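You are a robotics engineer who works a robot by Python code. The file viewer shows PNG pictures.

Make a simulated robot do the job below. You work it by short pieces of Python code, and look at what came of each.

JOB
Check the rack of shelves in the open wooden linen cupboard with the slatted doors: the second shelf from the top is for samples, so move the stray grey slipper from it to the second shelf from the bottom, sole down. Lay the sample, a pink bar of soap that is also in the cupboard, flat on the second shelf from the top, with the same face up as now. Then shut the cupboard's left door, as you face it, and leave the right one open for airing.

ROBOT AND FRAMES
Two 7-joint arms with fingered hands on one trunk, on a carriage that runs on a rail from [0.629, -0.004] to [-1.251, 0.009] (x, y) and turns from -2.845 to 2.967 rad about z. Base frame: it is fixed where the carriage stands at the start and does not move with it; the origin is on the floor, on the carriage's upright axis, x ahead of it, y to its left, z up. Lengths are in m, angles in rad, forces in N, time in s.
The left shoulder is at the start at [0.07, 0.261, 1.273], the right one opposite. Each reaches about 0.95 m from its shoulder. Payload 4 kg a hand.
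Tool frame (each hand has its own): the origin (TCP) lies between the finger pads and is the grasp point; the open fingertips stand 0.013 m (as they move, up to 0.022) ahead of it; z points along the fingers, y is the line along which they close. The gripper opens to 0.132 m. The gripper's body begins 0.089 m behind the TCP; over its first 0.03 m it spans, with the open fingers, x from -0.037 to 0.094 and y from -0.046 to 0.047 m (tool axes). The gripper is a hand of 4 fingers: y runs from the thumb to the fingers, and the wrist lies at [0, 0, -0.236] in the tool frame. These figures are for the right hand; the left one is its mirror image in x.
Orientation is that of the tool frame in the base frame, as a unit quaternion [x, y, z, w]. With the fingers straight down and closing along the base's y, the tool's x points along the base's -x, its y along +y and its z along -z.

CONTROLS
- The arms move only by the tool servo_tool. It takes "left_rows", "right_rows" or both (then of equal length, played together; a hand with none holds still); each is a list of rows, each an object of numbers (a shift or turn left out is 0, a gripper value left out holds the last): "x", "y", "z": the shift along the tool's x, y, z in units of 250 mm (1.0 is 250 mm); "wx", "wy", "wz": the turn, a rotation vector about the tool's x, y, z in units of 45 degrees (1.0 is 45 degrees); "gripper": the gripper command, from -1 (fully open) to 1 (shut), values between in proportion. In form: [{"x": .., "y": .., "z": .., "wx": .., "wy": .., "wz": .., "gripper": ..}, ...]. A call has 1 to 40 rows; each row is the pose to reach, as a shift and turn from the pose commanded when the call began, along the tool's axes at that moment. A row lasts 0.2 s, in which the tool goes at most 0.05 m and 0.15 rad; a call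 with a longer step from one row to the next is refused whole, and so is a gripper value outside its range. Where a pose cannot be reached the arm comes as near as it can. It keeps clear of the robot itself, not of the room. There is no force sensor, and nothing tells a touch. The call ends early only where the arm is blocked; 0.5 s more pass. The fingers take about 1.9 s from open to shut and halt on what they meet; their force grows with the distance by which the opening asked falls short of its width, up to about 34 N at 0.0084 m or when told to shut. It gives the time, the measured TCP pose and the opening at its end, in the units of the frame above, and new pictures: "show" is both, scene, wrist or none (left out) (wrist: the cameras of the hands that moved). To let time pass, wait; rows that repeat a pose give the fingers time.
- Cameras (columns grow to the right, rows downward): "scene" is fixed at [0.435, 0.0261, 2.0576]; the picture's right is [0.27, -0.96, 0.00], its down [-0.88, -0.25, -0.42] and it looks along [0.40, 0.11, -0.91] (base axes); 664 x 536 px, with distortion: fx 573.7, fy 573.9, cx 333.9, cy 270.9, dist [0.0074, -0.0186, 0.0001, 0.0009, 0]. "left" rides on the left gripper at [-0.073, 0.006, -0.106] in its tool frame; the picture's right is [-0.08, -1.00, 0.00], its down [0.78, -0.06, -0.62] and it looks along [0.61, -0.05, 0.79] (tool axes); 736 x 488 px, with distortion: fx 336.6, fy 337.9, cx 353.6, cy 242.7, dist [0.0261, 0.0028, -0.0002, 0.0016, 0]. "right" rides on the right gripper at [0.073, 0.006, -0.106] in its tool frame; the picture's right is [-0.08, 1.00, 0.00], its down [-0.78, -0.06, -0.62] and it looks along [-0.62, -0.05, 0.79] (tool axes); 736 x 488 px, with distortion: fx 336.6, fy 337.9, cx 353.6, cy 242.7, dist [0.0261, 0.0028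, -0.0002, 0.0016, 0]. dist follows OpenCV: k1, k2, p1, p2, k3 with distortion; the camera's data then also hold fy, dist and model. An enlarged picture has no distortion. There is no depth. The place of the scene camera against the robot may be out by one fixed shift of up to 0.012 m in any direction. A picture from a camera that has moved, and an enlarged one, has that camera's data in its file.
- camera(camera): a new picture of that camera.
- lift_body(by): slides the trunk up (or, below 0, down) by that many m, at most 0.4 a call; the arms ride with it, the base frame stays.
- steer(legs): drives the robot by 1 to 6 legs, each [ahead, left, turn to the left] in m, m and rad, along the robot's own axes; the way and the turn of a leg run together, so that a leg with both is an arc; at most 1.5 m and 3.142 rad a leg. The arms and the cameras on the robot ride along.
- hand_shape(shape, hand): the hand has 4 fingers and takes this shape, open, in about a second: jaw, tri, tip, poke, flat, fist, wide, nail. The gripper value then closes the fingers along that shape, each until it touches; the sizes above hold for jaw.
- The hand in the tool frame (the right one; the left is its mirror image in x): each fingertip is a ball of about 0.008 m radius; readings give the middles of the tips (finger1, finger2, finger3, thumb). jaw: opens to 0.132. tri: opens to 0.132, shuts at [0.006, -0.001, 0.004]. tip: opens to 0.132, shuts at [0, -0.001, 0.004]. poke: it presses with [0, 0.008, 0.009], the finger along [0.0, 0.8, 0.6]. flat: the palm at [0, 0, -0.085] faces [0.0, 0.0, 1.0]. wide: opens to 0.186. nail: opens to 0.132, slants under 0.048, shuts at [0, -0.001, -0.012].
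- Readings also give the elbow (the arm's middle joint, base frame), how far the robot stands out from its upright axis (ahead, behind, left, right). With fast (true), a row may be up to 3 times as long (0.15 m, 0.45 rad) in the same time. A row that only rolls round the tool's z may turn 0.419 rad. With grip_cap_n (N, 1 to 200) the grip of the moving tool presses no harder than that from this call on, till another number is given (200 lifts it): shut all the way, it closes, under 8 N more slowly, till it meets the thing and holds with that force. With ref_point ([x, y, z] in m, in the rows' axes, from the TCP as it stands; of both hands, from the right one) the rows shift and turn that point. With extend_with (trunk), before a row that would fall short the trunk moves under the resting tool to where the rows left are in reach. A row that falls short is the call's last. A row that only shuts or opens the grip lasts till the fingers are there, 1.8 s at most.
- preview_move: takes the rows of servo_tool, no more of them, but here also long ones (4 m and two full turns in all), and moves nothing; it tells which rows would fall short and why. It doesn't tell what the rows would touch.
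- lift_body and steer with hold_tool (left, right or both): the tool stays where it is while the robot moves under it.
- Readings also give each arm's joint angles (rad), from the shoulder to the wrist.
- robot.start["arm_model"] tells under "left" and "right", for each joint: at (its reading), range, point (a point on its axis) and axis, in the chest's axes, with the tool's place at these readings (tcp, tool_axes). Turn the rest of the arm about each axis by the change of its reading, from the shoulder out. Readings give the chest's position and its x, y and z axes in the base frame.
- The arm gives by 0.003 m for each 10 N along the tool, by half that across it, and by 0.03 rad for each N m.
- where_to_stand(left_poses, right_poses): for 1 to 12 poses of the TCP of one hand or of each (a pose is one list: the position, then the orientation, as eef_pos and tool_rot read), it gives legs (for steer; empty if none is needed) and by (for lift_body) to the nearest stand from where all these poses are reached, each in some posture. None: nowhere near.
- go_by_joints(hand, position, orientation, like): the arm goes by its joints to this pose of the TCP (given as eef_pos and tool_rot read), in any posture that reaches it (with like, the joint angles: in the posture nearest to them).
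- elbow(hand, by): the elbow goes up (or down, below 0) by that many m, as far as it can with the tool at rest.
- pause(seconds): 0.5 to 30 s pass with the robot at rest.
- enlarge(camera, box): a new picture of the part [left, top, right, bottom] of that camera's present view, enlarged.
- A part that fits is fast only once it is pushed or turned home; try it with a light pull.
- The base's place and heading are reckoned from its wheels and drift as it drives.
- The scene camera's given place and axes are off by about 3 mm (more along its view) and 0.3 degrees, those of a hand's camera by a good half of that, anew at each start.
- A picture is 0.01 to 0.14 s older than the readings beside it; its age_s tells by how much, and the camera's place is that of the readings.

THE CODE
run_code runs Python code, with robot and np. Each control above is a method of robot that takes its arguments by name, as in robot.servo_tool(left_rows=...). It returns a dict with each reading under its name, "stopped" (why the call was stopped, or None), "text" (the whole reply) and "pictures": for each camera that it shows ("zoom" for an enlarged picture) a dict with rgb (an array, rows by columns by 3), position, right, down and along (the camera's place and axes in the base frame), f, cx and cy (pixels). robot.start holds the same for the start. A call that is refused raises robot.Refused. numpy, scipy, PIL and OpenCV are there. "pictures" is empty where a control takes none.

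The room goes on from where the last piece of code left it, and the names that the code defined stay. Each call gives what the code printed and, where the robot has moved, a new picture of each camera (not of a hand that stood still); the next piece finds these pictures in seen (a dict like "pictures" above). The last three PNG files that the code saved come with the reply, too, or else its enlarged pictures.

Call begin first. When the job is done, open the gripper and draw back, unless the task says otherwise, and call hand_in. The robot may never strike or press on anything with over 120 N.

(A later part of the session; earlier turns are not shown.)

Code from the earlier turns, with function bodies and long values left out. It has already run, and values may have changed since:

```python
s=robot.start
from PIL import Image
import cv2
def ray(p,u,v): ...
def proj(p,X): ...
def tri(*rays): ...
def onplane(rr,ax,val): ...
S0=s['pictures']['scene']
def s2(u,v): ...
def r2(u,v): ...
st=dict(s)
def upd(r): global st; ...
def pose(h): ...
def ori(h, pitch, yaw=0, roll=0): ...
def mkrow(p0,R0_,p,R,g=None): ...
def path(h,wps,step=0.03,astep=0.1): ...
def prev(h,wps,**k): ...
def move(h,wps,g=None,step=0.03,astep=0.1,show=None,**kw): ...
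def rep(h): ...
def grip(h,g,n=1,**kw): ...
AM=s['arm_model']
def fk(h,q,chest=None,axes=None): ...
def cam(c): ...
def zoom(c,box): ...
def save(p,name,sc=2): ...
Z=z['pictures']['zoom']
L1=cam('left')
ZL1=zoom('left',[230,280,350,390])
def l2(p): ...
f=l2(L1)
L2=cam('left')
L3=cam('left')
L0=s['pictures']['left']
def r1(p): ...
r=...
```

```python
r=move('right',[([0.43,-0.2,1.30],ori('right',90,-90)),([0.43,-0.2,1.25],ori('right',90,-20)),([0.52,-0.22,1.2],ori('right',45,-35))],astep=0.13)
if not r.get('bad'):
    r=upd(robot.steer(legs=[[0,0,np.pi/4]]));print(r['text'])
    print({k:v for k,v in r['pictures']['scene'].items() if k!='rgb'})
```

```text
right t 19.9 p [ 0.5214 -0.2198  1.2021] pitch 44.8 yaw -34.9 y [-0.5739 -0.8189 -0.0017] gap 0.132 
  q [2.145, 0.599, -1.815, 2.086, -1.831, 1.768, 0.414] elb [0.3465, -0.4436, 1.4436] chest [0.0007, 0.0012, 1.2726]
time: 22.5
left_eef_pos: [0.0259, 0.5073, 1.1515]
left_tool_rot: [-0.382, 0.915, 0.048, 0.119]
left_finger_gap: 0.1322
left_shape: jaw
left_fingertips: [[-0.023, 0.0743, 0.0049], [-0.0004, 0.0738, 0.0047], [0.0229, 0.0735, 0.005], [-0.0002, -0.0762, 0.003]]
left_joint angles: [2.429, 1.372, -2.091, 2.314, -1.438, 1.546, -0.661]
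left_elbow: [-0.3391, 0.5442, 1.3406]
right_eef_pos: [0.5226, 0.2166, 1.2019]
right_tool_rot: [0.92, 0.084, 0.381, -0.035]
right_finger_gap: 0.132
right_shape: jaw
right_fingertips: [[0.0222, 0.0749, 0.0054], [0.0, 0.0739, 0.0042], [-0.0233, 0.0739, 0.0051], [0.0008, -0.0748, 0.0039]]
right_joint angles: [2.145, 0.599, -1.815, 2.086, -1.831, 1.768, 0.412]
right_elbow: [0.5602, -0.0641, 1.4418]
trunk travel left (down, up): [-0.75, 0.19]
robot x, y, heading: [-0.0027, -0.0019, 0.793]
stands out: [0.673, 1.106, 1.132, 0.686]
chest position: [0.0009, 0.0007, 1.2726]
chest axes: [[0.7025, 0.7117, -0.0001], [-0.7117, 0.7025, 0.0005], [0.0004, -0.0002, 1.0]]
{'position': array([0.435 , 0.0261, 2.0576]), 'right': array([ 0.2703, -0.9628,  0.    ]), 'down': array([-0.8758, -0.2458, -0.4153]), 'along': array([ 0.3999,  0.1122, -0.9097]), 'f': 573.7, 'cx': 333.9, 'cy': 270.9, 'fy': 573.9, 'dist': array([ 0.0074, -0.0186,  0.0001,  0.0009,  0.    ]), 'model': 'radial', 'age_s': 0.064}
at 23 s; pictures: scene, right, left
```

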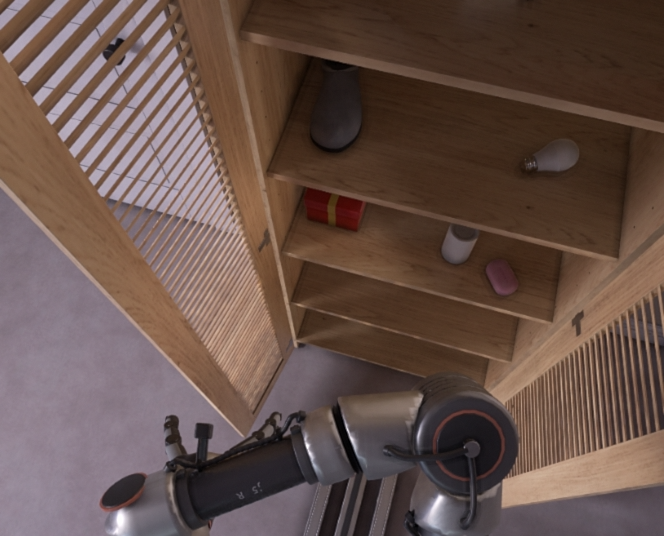

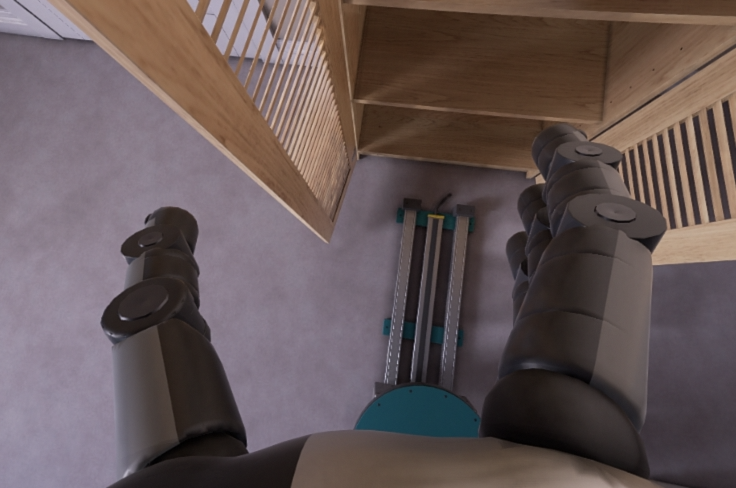

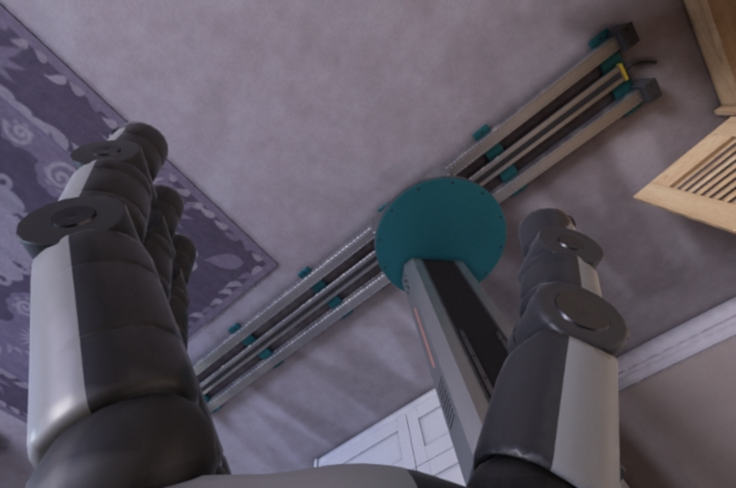

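```python
SH=dict(A=1.456,B=1.11,C=0.76,D=0.41,E=0.06)
BOX={k:((1.02,-0.345,z-0.02),(1.38,0.33,z)) for k,z in SH.items()}
BOX['sideL']=((0.995,0.33,0),(1.39,0.35,1.8));BOX['sideR']=((0.995,-0.365,0),(1.39,-0.345,1.8))
DOORS={'doorL':((0.985,0.355),(0.635,0.397)),'doorR':((0.985,-0.365),(0.623,-0.398))}
def segd(P,a,b):
    a=np.array(a);b=np.array(b);t=np.clip(((P-a)@(b-a))/((b-a)@(b-a)),0,1);return np.linalg.norm(P-(a+t[:,None]*(b-a)),axis=1)
def armpts(h,q=None,chest=None,axes=None):
    q=st[h+'_joint angles'] if q is None else q
    m=AM[h];pts,tcp,T=fk(h,q,chest,axes)
    # foot of the wrist on joint 5's axis
    q2=list(q);q2[4]+=np.pi;w2=fk(h,q2,chest,axes)[0][5];foot=(w2+pts[5])/2
    q3=list(q);q3[2]+=np.pi;e2=fk(h,q3,chest,axes)[0][3];foot3=(e2+pts[3])/2
    segs={'upper':(pts[1],foot3),'elbow':(foot3,pts[3]),'elb2':(pts[3],pts[4]),'fore':(pts[4],foot),'wr':(foot,pts[5]),'hand':(pts[5],tcp-T[:,2]*0.1)}
    return segs
def clear(h,q=None,chest=None,axes=None,n=5):
    segs=armpts(h,q,chest,axes);out=[]
    for sn,(a,b) in segs.items():
        P=a+np.linspace(0,1,15)[:,None]*(b-a)
        for bn,(lo,hi) in BOX.items():
            out.append((np.linalg.norm(np.maximum(0,np.maximum(np.array(lo)-P,P-np.array(hi))),axis=1).min(),sn,bn))
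        for dn,(c,d) in DOORS.items(): out.append((segd(P[:,:2],c,d).min(),sn,dn))
    out.sort();print(h,'axis clearances:',', '.join('%s-%s %.3f'%(b,c,a) for a,b,c in out[:n]));return out[0][0]
def drive(dx,dth=0,**k):
    th=st['robot x, y, heading'][2]+0.0069
    legs=[]
    if dx: legs.append([dx*np.cos(th),-dx*np.sin(th),0])
    if dth: legs.append([0,0,dth])
    r=upd(robot.steer(legs=[[float(v) for v in l] for l in legs],**k));print('base',st['robot x, y, heading'],st['chest position']);
    extra=[k for k in r if k not in s];print({k:r[k] for k in extra})
    return r
r=move('right',[([0.62,0.13,1.22],ori('right',30,10))])
r=upd(robot.elbow(hand='right',by=-0.12));rep('right')
for k,v in armpts('right').items():print(k,v)
clear('right',chest=np.array(st['chest position'])+[0.3,0,0]);clear('left',chest=np.array(st['chest position'])+[0.3,0,0])
```

```text
right t 24.0 p [0.6201 0.1277 1.2208] pitch 30.0 yaw 9.8 y [ 0.1713 -0.9852  0.0022] gap 0.132 
  q [2.262, 0.927, -1.962, 2.295, -2.152, 1.775, 0.264] elb [0.5733, -0.1894, 1.4218] chest [0.0006, 0.0007, 1.2721]
right t 25.2 p [0.6203 0.1296 1.2208] pitch 30.0 yaw 9.8 y [ 0.1713 -0.9852  0.0022] gap 0.132 
  q [1.803, 1.0, -1.405, 2.313, -2.304, 2.005, 0.044] elb [0.6008, -0.1832, 1.3269] chest [0.0009, 0.0003, 1.2698]
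upper (array([ 0.236 , -0.1332,  1.2697]), array([ 0.5968, -0.2138,  1.3159]))
elbow (array([ 0.5968, -0.2138,  1.3159]), array([ 0.6018, -0.1849,  1.3268]))
elb2 (array([ 0.6018, -0.1849,  1.3268]), array([ 0.571 , -0.083 ,  1.3557]))
fore (array([ 0.571 , -0.083 ,  1.3557]), array([0.4506, 0.1025, 1.3951]))
wr (array([0.4506, 0.1025, 1.3951]), array([0.4192, 0.0941, 1.339 ]))
hand (array([0.4192, 0.0941, 1.339 ]), array([0.5355, 0.1146, 1.2708]))
right axis clearances: elbow-doorR 0.159, upper-doorR 0.159, elb2-A 0.161, elbow-A 0.161, elbow-sideR 0.164
left axis clearances: hand-doorL 0.341, wr-doorL 0.359, fore-doorL 0.370, upper-doorL 0.498, elb2-doorL 0.589
at 25 s; pictures: scene, right
```

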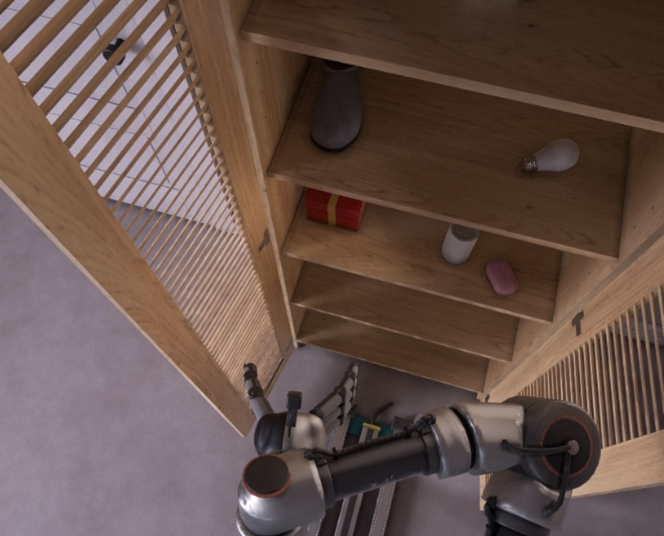

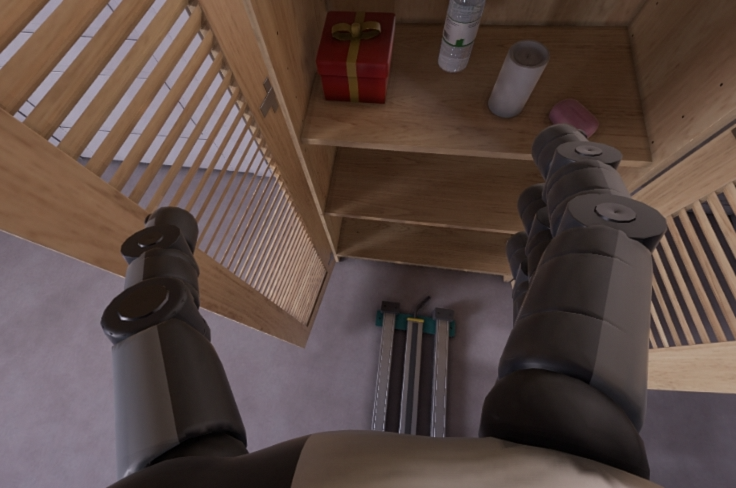

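```python
r=drive(0.27);rep('right')
r=move('right',[([0.98,0.12,1.26],ori('right',15,10))]);clear('right')
P1=cam('right');save(P1,'p1.png')
```

```text
base [0.2716, -0.0053, 0.801] [0.2687, -0.0022, 1.2694]
{}
right t 27.7 p [0.8873 0.1287 1.2215] pitch 29.9 yaw 10.1 y [ 0.1767 -0.9843  0.001 ] gap 0.132 
  q [1.805, 1.0, -1.408, 2.316, -2.306, 2.007, 0.047] elb [0.8727, -0.1832, 1.3243] chest [0.2687, -0.0022, 1.2694]
right t 28.9 p [0.9796 0.1201 1.261 ] pitch 14.9 yaw 9.8 y [ 0.1706 -0.9853  0.0004] gap 0.132 
  q [1.936, 1.134, -1.614, 2.248, -2.599, 1.78, -0.077] elb [0.8588, -0.2379, 1.3334] chest [0.2688, -0.0023, 1.2686]
right axis clearances: elbow-doorR 0.111, upper-doorR 0.111, elb2-doorR 0.139, elbow-sideR 0.166, upper-sideR 0.166
at 29 s; pictures: scene, right, left, p1.png
```

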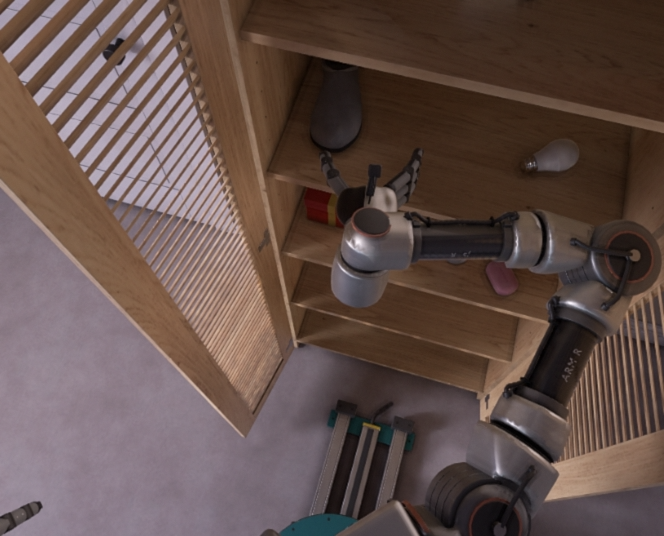

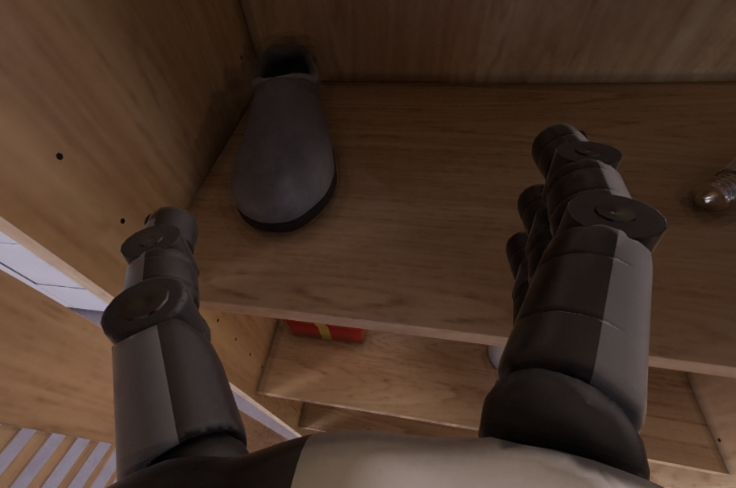

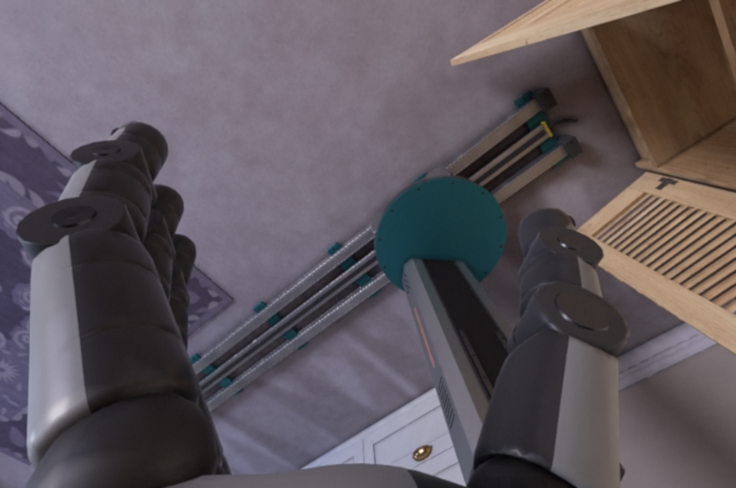

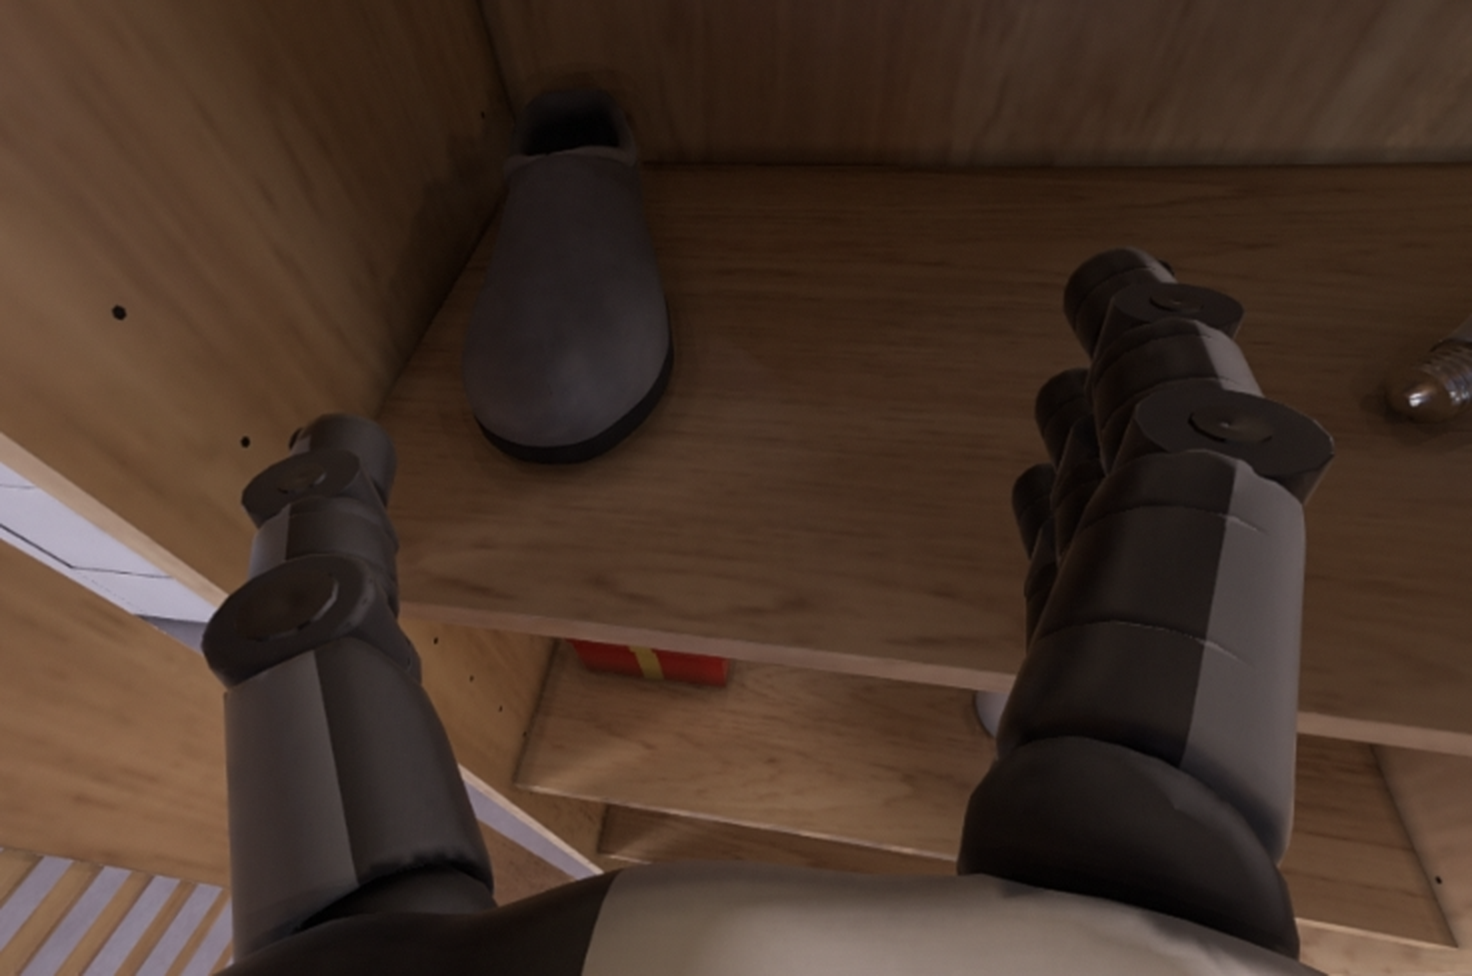

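```python
r=move('right',[([1.14,0.13,1.25],ori('right',15,22))]);clear('right')
P2=cam('right')
r=move('right',[([1.12,0.215,1.23],ori('right',25,10))]);clear('right')
P3=cam('right')
def bright(p,name,sc=2,g=0.65):
    a=(255*(p['rgb']/255.)**g).astype(np.uint8);im=Image.fromarray(a);im.resize((int(im.width*sc),int(im.height*sc)),Image.LANCZOS).save(name)
bright(P2,'p2.png');bright(P3,'p3.png')
```

```text
right t 30.5 p [1.1401 0.1303 1.2514] pitch 15.2 yaw 22.0 y [ 0.3753 -0.9269  0.0002] gap 0.132 
  q [1.861, 1.269, -1.648, 1.801, -2.587, 1.04, -0.379] elb [0.8444, -0.2803, 1.3082] chest [0.27, -0.0023, 1.2714]
right axis clearances: elbow-doorR 0.071, upper-doorR 0.071, fore-A 0.093, wr-A 0.093, elb2-doorR 0.097
right t 31.7 p [1.1209 0.2149 1.2269] pitch 24.7 yaw 10.5 y [ 0.1789 -0.9839 -0.0061] gap 0.132 
  q [1.848, 0.916, -1.66, 1.58, -2.496, 1.367, -0.237] elb [0.8738, -0.1566, 1.3391] chest [0.2689, -0.0028, 1.2689]
right axis clearances: fore-A 0.098, wr-A 0.098, hand-sideL 0.130, elb2-A 0.134, hand-A 0.147
at 32 s; pictures: scene, right, p2.png, p3.png
```

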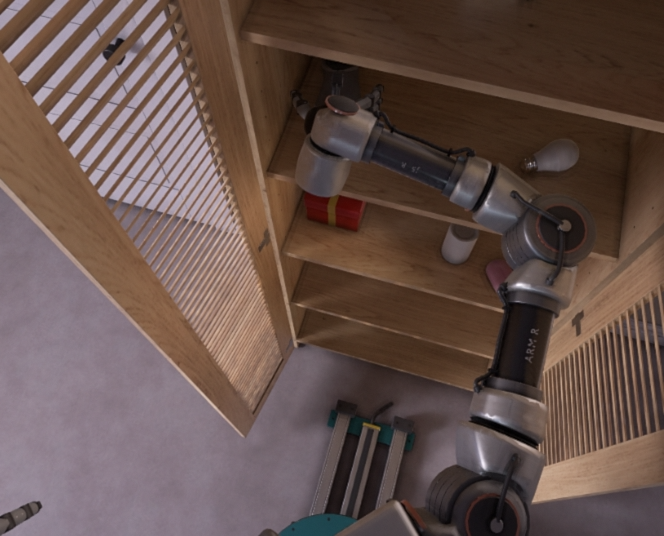

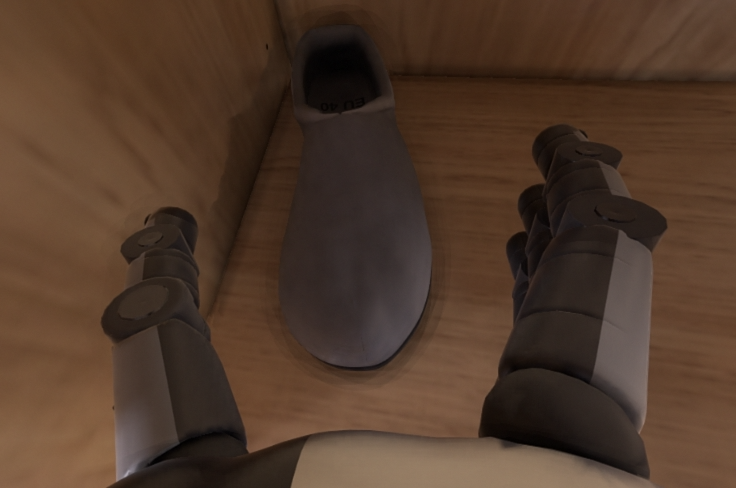

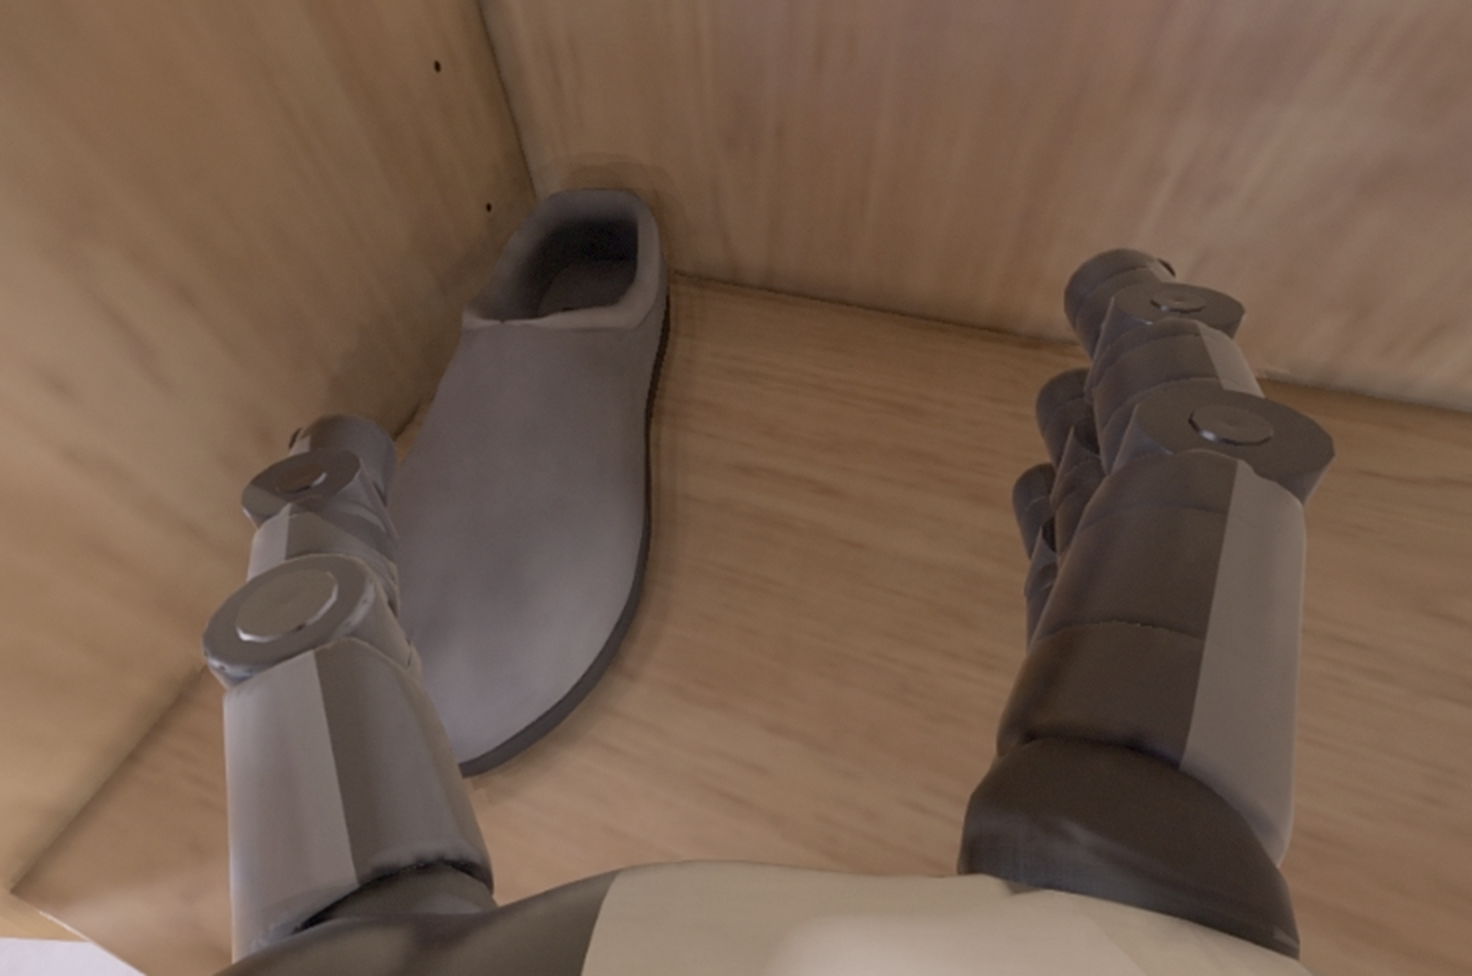

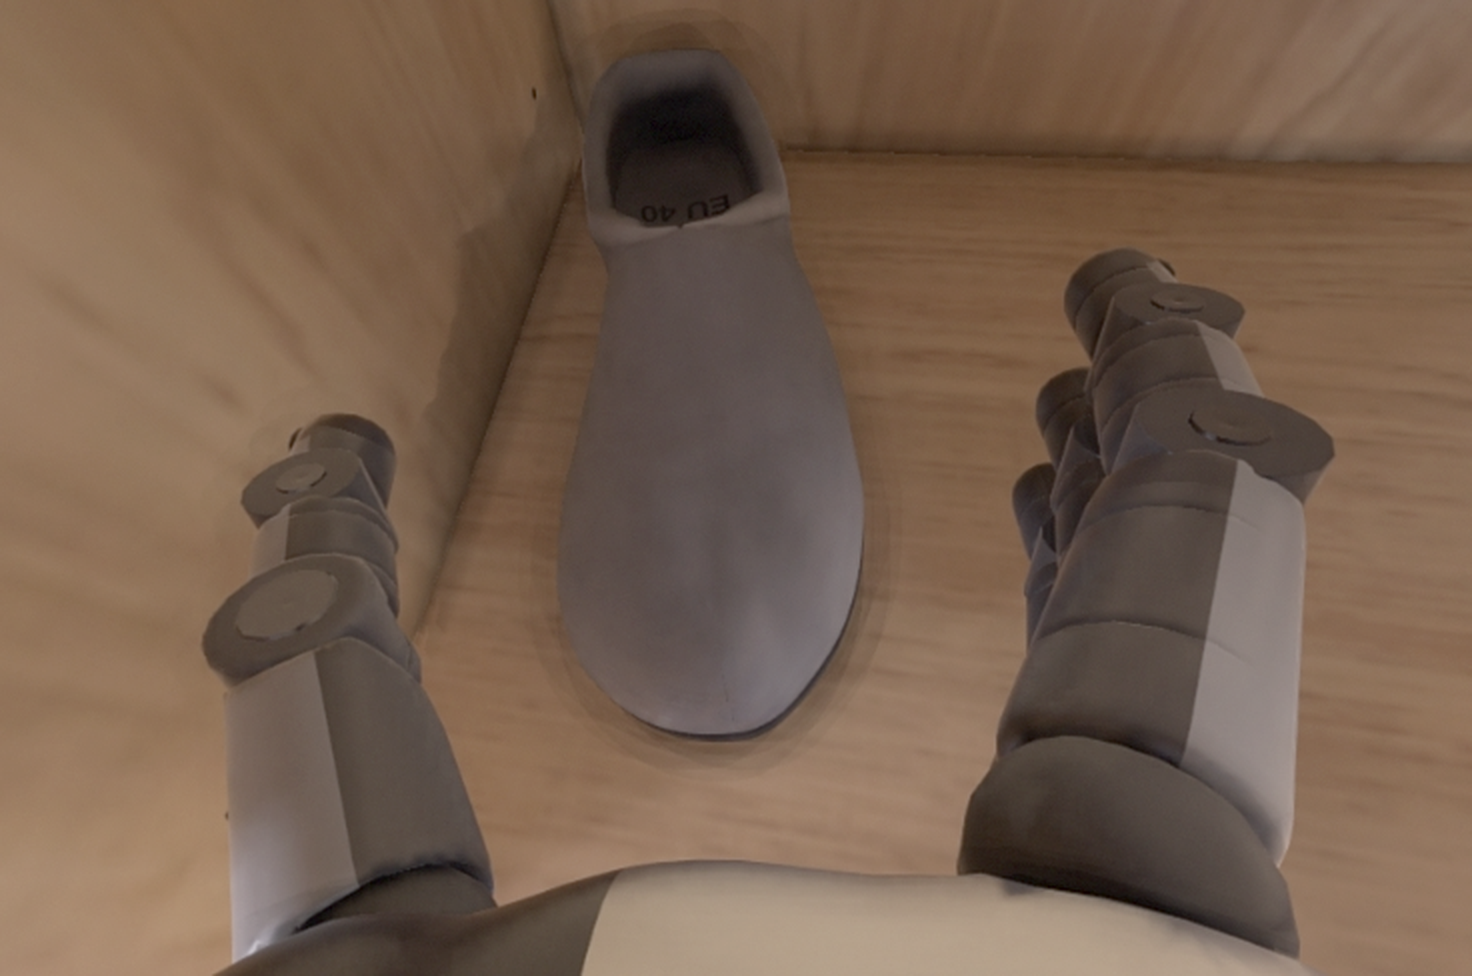

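```python
def shift(a,b,box):
    l,t,r_,b_=box
    A=cv2.cvtColor(a['rgb'],cv2.COLOR_RGB2GRAY)[t:b_,l:r_].astype(np.float32);B=cv2.cvtColor(b['rgb'],cv2.COLOR_RGB2GRAY)[t:b_,l:r_].astype(np.float32)
    W=np.eye(2,3,dtype=np.float32)
    cc,W=cv2.findTransformECC(A,B,W,cv2.MOTION_TRANSLATION);return round(cc,3),W[:,2]
Sn=seen['scene']
print('right door',shift(S0,Sn,(570,400,660,505)),'left door',shift(S0,Sn,(190,360,280,445)))
f1,f2,f3=l2(P1),l2(P2),l2(P3)
print('throat notch',tri(f2(502,322),f3(680,227)), tri(f2(502,322),f3(680,227),ray(Z,325,156)))
print('hole',tri(f1(483,115),f2(488,207),f3(534,94)))
print('heel top',tri(f1(575,90),f2(597,189),f3(672,49)))
print('corner B l',tri(f2(11,890),s2(535,344)))
print('C l corner', tri(f1(514,785),s2(565,503)))
for zz in (1.105,1.11):
    print(zz,'wall line P3',onplane(f3(575,180),2,zz),onplane(f3(425,610),2,zz),'P2',onplane(f2(200,665),2,zz),onplane(f2(11,890),2,zz))
    print('back line P3',onplane(f3(800,150),2,zz),onplane(f3(1450,163),2,zz),'P2',onplane(f2(680,273),2,zz),onplane(f2(1450,410),2,zz),'P1',onplane(f1(650,163),2,zz),onplane(f1(1450,165),2,zz))
for a in [(715,740),(620,712),(560,580),(575,440),(600,320),(608,270),(800,265),(835,370),(863,520),(835,650)]: print(a,onplane(f3(*a),2,1.125))
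for a in [(470,776),(580,700),(640,590),(650,500),(650,420),(668,320)]: print('P2 sole',a,onplane(f2(*a),2,1.11))
```

```text
right door (0.938, array([ 0.0265, -0.1685], dtype=float32)) left door (0.869, array([ 0.1904, -0.2711], dtype=float32))
throat notch (array([1.2107, 0.2395, 1.1959]), np.float64(0.0006739018223625942)) (array([1.2164, 0.24  , 1.1975]), np.float64(0.010198384110769542))
hole (array([1.3114, 0.3203, 1.1689]), np.float64(0.0014859179141441868))
heel top (array([1.3258, 0.2633, 1.1779]), np.float64(0.0009857855199920617))
corner B l (array([1.0112, 0.3201, 1.1235]), np.float64(0.0037866000850397723))
C l corner (array([1.0037, 0.316 , 0.8   ]), np.float64(0.0013848967865760153))
1.105 wall line P3 [1.3377 0.3262 1.105 ] [1.1093 0.3285 1.105 ] P2 [1.0839 0.3354 1.105 ] [1.0052 0.3338 1.105 ]
back line P3 [1.3653 0.2134 1.105 ] [ 1.3616 -0.0674  1.105 ] P2 [1.3677 0.2463 1.105 ] [ 1.3623 -0.1132  1.105 ] P1 [1.3798 0.2367 1.105 ] [ 1.3693 -0.2635  1.105 ]
1.11 wall line P3 [1.3316 0.3235 1.11  ] [1.1082 0.3257 1.11  ] P2 [1.0835 0.3304 1.11  ] [1.0064 0.3289 1.11  ]
back line P3 [1.3586 0.2131 1.11  ] [ 1.3551 -0.0617  1.11  ] P2 [1.3614 0.2432 1.11  ] [ 1.3562 -0.1089  1.11  ] P1 [1.3704 0.234  1.11  ] [ 1.36   -0.2564  1.11  ]
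(715, 740) [1.0775 0.2148 1.125 ]
(620, 712) [1.0814 0.2448 1.125 ]
(560, 580) [1.1204 0.274  1.125 ]
(575, 440) [1.1748 0.2819 1.125 ]
(600, 320) [1.2321 0.2849 1.125 ]
(608, 270) [1.2594 0.2874 1.125 ]
(800, 265) [1.2679 0.2058 1.125 ]
(835, 370) [1.2154 0.1879 1.125 ]
(863, 520) [1.1539 0.1746 1.125 ]
(835, 650) [1.1087 0.1813 1.125 ]
P2 sole (470, 776) [1.0844 0.207  1.11  ]
P2 sole (580, 700) [1.1203 0.1831 1.11  ]
P2 sole (640, 590) [1.1677 0.1807 1.11  ]
P2 sole (650, 500) [1.2092 0.1947 1.11  ]
P2 sole (650, 420) [1.2523 0.2138 1.11  ]
P2 sole (668, 320) [1.3217 0.2338 1.11  ]
at 32 s; pictures: none, as the robot has not moved
```

```python
def ortho(p,xr,yr,zv,res=0.001,ax=2):
    xs=np.arange(xr[1],xr[0],-res);ys=np.arange(yr[1],yr[0],-res)
    X,Y=np.meshgrid(xs,ys,indexing='ij')
    if ax==2: Pn=np.stack([X,Y,np.full_like(X,zv)],-1)
    elif ax==1: Pn=np.stack([Y,np.full_like(X,zv),X],-1)   # rows z, cols x
    else: Pn=np.stack([np.full_like(X,zv),Y,X],-1) # rows z, cols y
    uv=proj(p,Pn.reshape(-1,3)).reshape(*X.shape,2).astype(np.float32)
    return cv2.remap(p['rgb'],uv[...,0],uv[...,1],cv2.INTER_LINEAR)
def hp(a):
    g=cv2.cvtColor(a,cv2.COLOR_RGB2GRAY).astype(np.float32);return cv2.GaussianBlur(g,(0,0),1.0)-cv2.GaussianBlur(g,(0,0),6)
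def sweep(pa,pb,xr,yr,zs,ax=2):
    o=[]
    for zv in zs:
        a=hp(ortho(pa,xr,yr,zv,ax=ax));b=hp(ortho(pb,xr,yr,zv,ax=ax));o.append((a*b).sum()/np.sqrt((a*a).sum()*(b*b).sum()))
    i=int(np.argmax(o));return round(zs[i],4),round(float(o[i]),2)
zs=np.arange(1.09,1.135,0.001)
print('P2P3',sweep(P2,P3,(1.12,1.32),(0.105,0.16),zs),'P1P3',sweep(P1,P3,(1.12,1.32),(0.105,0.16),zs),'P1P2',sweep(P1,P2,(1.12,1.3),(0.03,0.16),zs))
print('L3P3',sweep(L3,P3,(1.12,1.32),(0.105,0.16),zs),'S0P3',sweep(S0,P3,(1.12,1.26),(0.105,0.16),zs))
o=[ortho(p,(1.0,1.4),(0.1,0.36),1.115,0.0005) for p in (P1,P2,P3)]
im=(255*(np.hstack(o)/255.)**0.65).astype(np.uint8).copy()
for k in range(3):
    for y in np.arange(0.35,0.1,-0.05):
        c=int(k*o[0].shape[1]+(0.36-y)/0.0005);cv2.line(im,(c,0),(c,800),(0,255,255),1);cv2.putText(im,'%.2f'%y,(c,790),0,0.45,(255,255,0))
for x in np.arange(1.05,1.4,0.05):
    c=int((1.4-x)/0.0005);cv2.line(im,(0,c),(1600,c),(0,255,255),1);cv2.putText(im,'%.2f'%x,(0,c),0,0.45,(255,255,0))
Image.fromarray(im).save('o.png')
```

```text
P2P3 (np.float64(1.098), 0.28) P1P3 (np.float64(1.124), 0.27) P1P2 (np.float64(1.12), 0.34)
L3P3 (np.float64(1.122), 0.17) S0P3 (np.float64(1.11), 0.12)
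at 32 s; pictures: o.png
```

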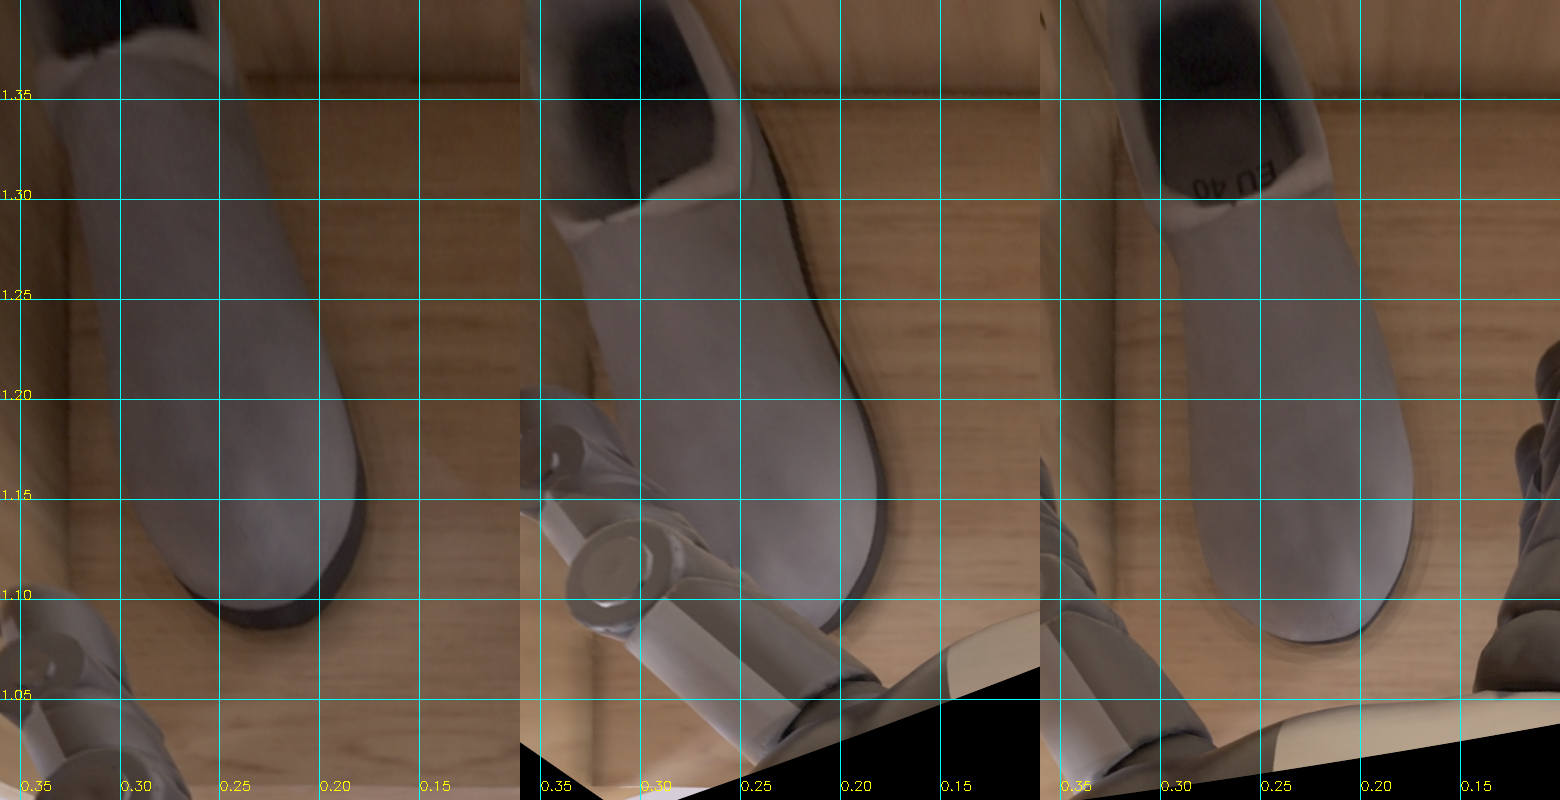

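```python
SH=dict(A=1.466,B=1.121,C=0.772,D=0.423,E=0.07)
BOX={k:((1.008,-0.352,z-0.02),(1.35,0.32,z)) for k,z in SH.items()}
BOX['sideL']=((0.985,0.32,0),(1.39,0.34,1.8));BOX['sideR']=((0.985,-0.372,0),(1.39,-0.352,1.8))
def gv(w):return 1-2*w/0.132
grip('right',gv(0.108))
r=move('right',[([1.19,0.232,1.207],ori('right',27,11))],step=0.015);clear('right')
P4=cam('right');bright(P4,'p4.png')
```

```text
gap 0.1086 [[0.0229, 0.0604, 0.0063], [-0.0001, 0.0594, 0.0061], [-0.0232, 0.06, 0.006], [0.0001, -0.06, 0.0056]]
right t 34.4 p [1.191  0.2338 1.2075] pitch 27.2 yaw 10.7 y [ 0.1857 -0.9826  0.0014] gap 0.1094 
  q [1.778, 0.834, -1.639, 1.258, -2.449, 1.166, -0.382] elb [0.8729, -0.1194, 1.3249] chest [0.269, -0.0027, 1.2688]
right axis clearances: fore-A 0.079, wr-A 0.079, hand-sideL 0.104, wr-sideL 0.126, elb2-A 0.127
at 34 s; pictures: scene, right, p4.png
```

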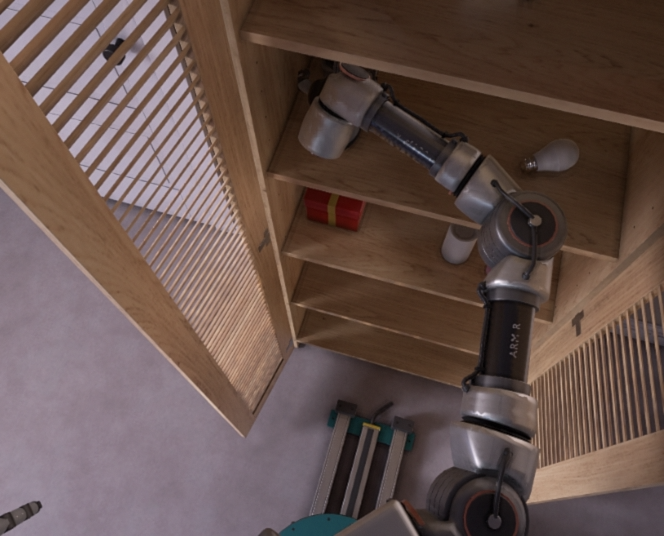

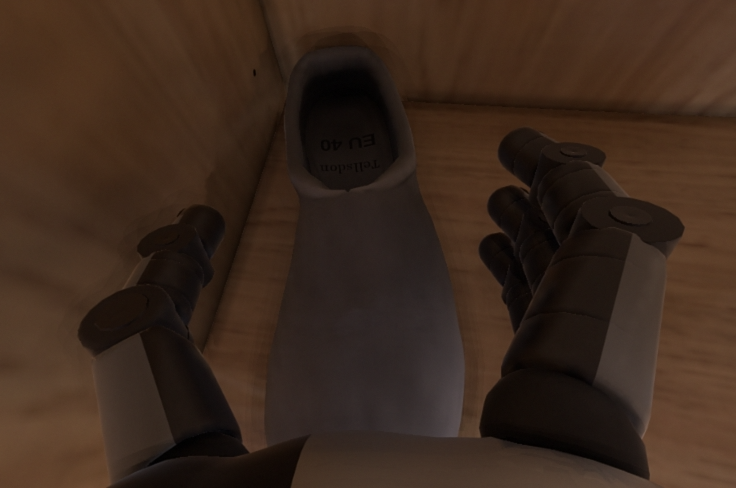

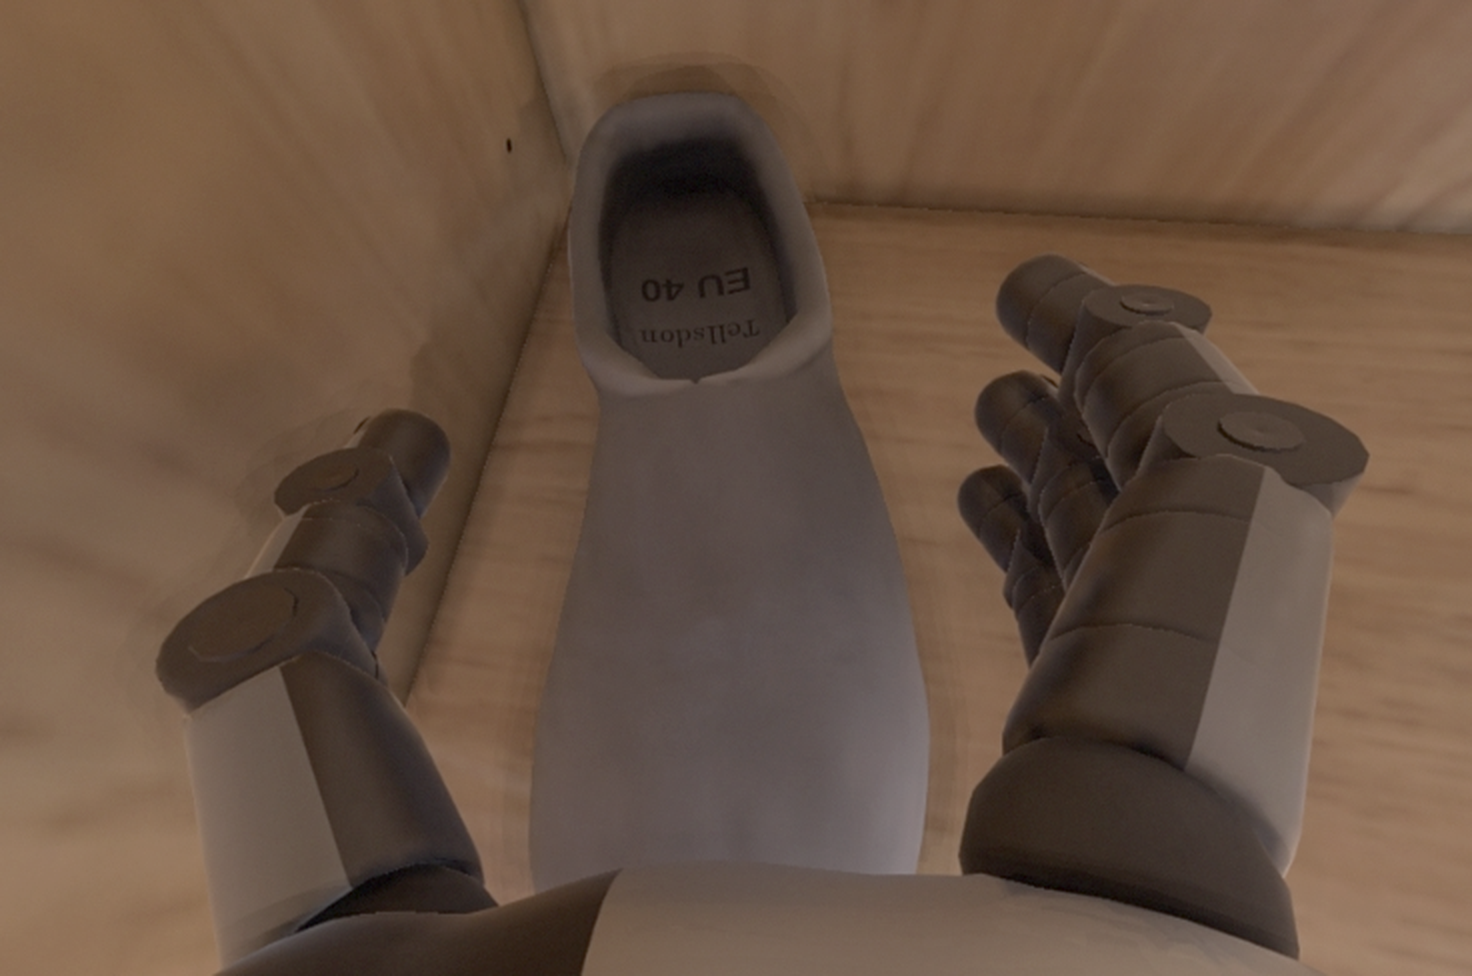

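```python
f4=l2(P4)
print('notch',tri(f2(502,322),f3(680,227),f4(696,382)),'hole',tri(f1(483,115),f2(488,207),f3(534,94),f4(509,146)))
print('wall',onplane(f4(555,240),2,1.121),onplane(f4(415,680),2,1.121))
print('sweep',sweep(P3,P4,(1.28,1.335),(0.12,0.2),zs),sweep(P1,P4,(1.28,1.335),(0.12,0.2),zs))
r=move('right',[([1.208,0.237,1.178],ori('right',34,11))],step=0.01,astep=0.04);clear('right')
P5=cam('right')
r=move('right',[([1.211,0.237,1.156],ori('right',39,11))],step=0.008,astep=0.04);clear('right')
P6=cam('right');bright(P6,'p6.png')
```

```text
notch (array([1.2101, 0.2391, 1.1965]), np.float64(0.0007727486310889628)) hole (array([1.3104, 0.3196, 1.1694]), np.float64(0.0015219327467343566))
wall [1.3177 0.3195 1.121 ] [1.1473 0.319  1.121 ]
sweep (np.float64(1.13), 0.32) (np.float64(1.13), 0.29)
right t 35.6 p [1.2077 0.2342 1.1783] pitch 33.6 yaw 11.1 y [ 0.1933 -0.9811  0.0019] gap 0.1094 
  q [1.737, 0.798, -1.614, 1.103, -2.327, 1.114, -0.51] elb [0.8769, -0.1066, 1.3151] chest [0.269, -0.0029, 1.2688]
right axis clearances: fore-A 0.090, wr-A 0.090, hand-sideL 0.102, hand-B 0.112, wr-sideL 0.124
right t 36.4 p [1.2105 0.2378 1.1545] pitch 39.1 yaw 10.9 y [ 0.1906 -0.9817  0.0026] gap 0.1094 
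  q [1.703, 0.757, -1.592, 0.988, -2.231, 1.11, -0.604] elb [0.8734, -0.0906, 1.3103] chest [0.2688, -0.0026, 1.2688]
right axis clearances: hand-B 0.096, hand-sideL 0.096, fore-A 0.102, wr-A 0.102, wr-sideL 0.116
at 36 s; pictures: scene, right, p6.png
```

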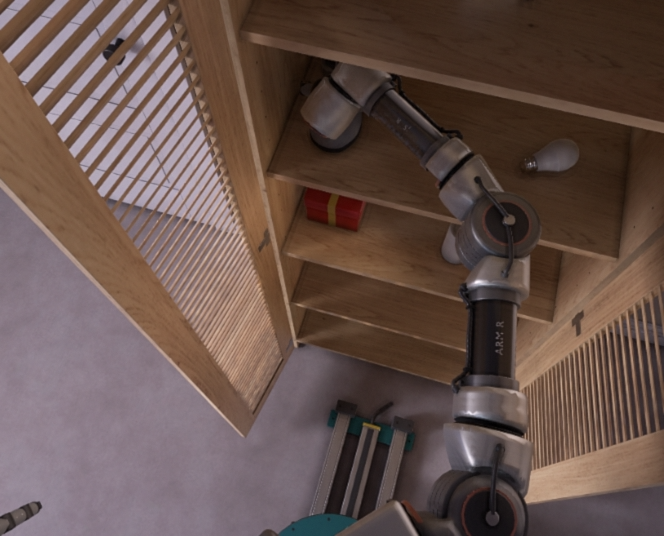

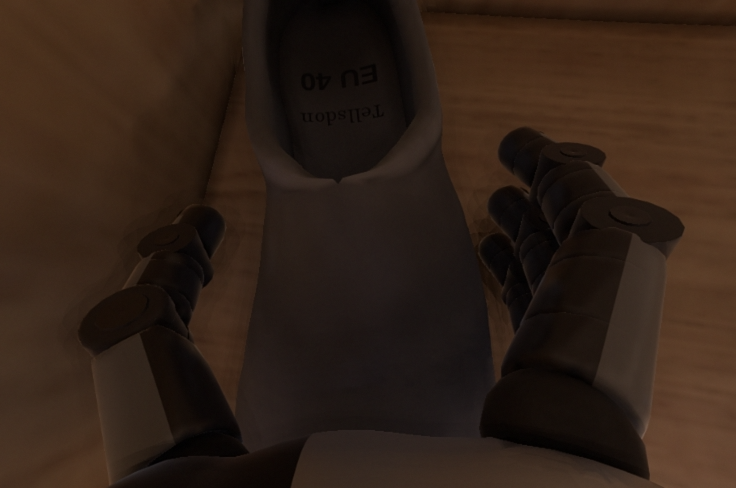

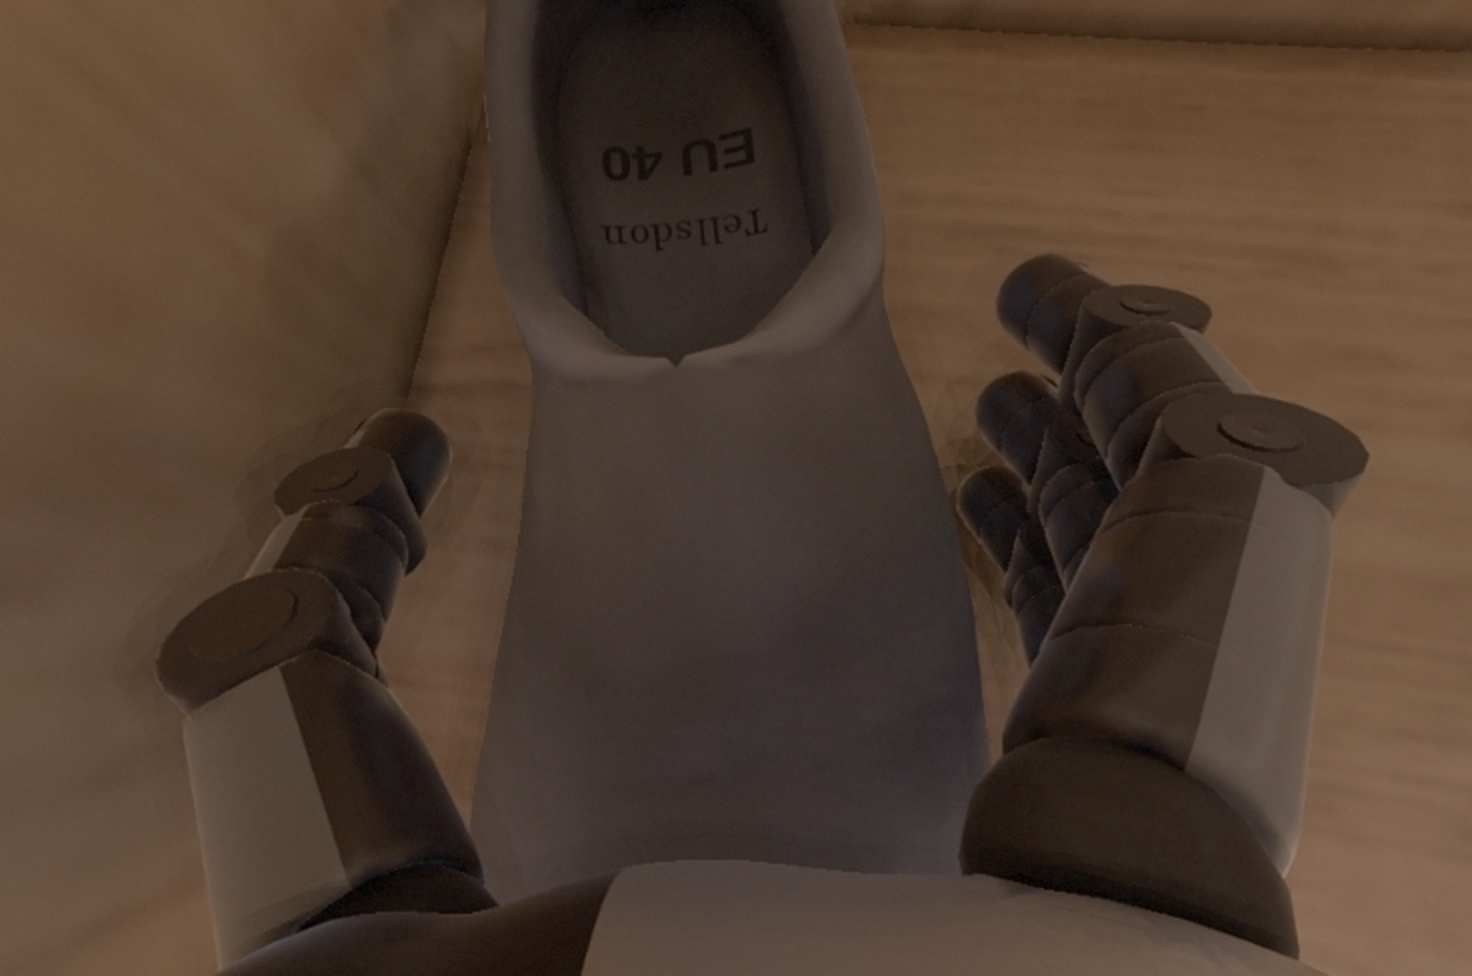

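```python
print('notch pred',proj(P6,[1.2101,0.2391,1.1965])*2+.5, 'seen 676,364')
r=grip('right',1,grip_cap_n=20)
r=grip('right',1,n=3)
rep('right')
P7=cam('right');bright(P7,'p7.png',1.3)
G0=pose('right')
r=move('right',[(G0[0]+[-0.003,-0.002,0.018],None)],step=0.006);clear('right');print(st['right_fingertips'])
P8=cam('right');bright(P8,'p8.png',1.3)
```

```text
notch pred [[680.6795 367.3049]] seen 676,364
gap 0.0594 [[0.0228, 0.0352, 0.0049], [-0.0003, 0.0415, 0.0051], [-0.0228, 0.0455, 0.0056], [0.0, -0.0366, 0.0026]]
gap 0.0479 [[0.0232, 0.0286, 0.0055], [-0.0006, 0.0335, 0.0048], [-0.0225, 0.0385, 0.0047], [-0.0007, -0.0295, 0.002]]
right t 40.6 p [1.2107 0.2382 1.1542] pitch 38.9 yaw 10.9 y [ 0.1906 -0.9817  0.0028] gap 0.0479 
  q [1.703, 0.757, -1.592, 0.988, -2.231, 1.11, -0.604] elb [0.8734, -0.0906, 1.3103] chest [0.2689, -0.0028, 1.2688]
right t 41.9 p [1.2082 0.2367 1.1744] pitch 38.9 yaw 10.9 y [ 0.1906 -0.9817  0.0028] gap 0.0381 
  q [1.731, 0.764, -1.585, 1.005, -2.222, 1.14, -0.616] elb [0.8725, -0.0926, 1.3163] chest [0.269, -0.0029, 1.2688]
right axis clearances: fore-A 0.083, wr-A 0.083, hand-sideL 0.098, hand-B 0.115, wr-sideL 0.118
[[0.0229, 0.0226, 0.0045], [0.0004, 0.0286, 0.0055], [-0.0239, 0.0324, 0.0051], [-0.0003, -0.024, 0.0014]]
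at 42 s; pictures: scene, right, p7.png, p8.png
```

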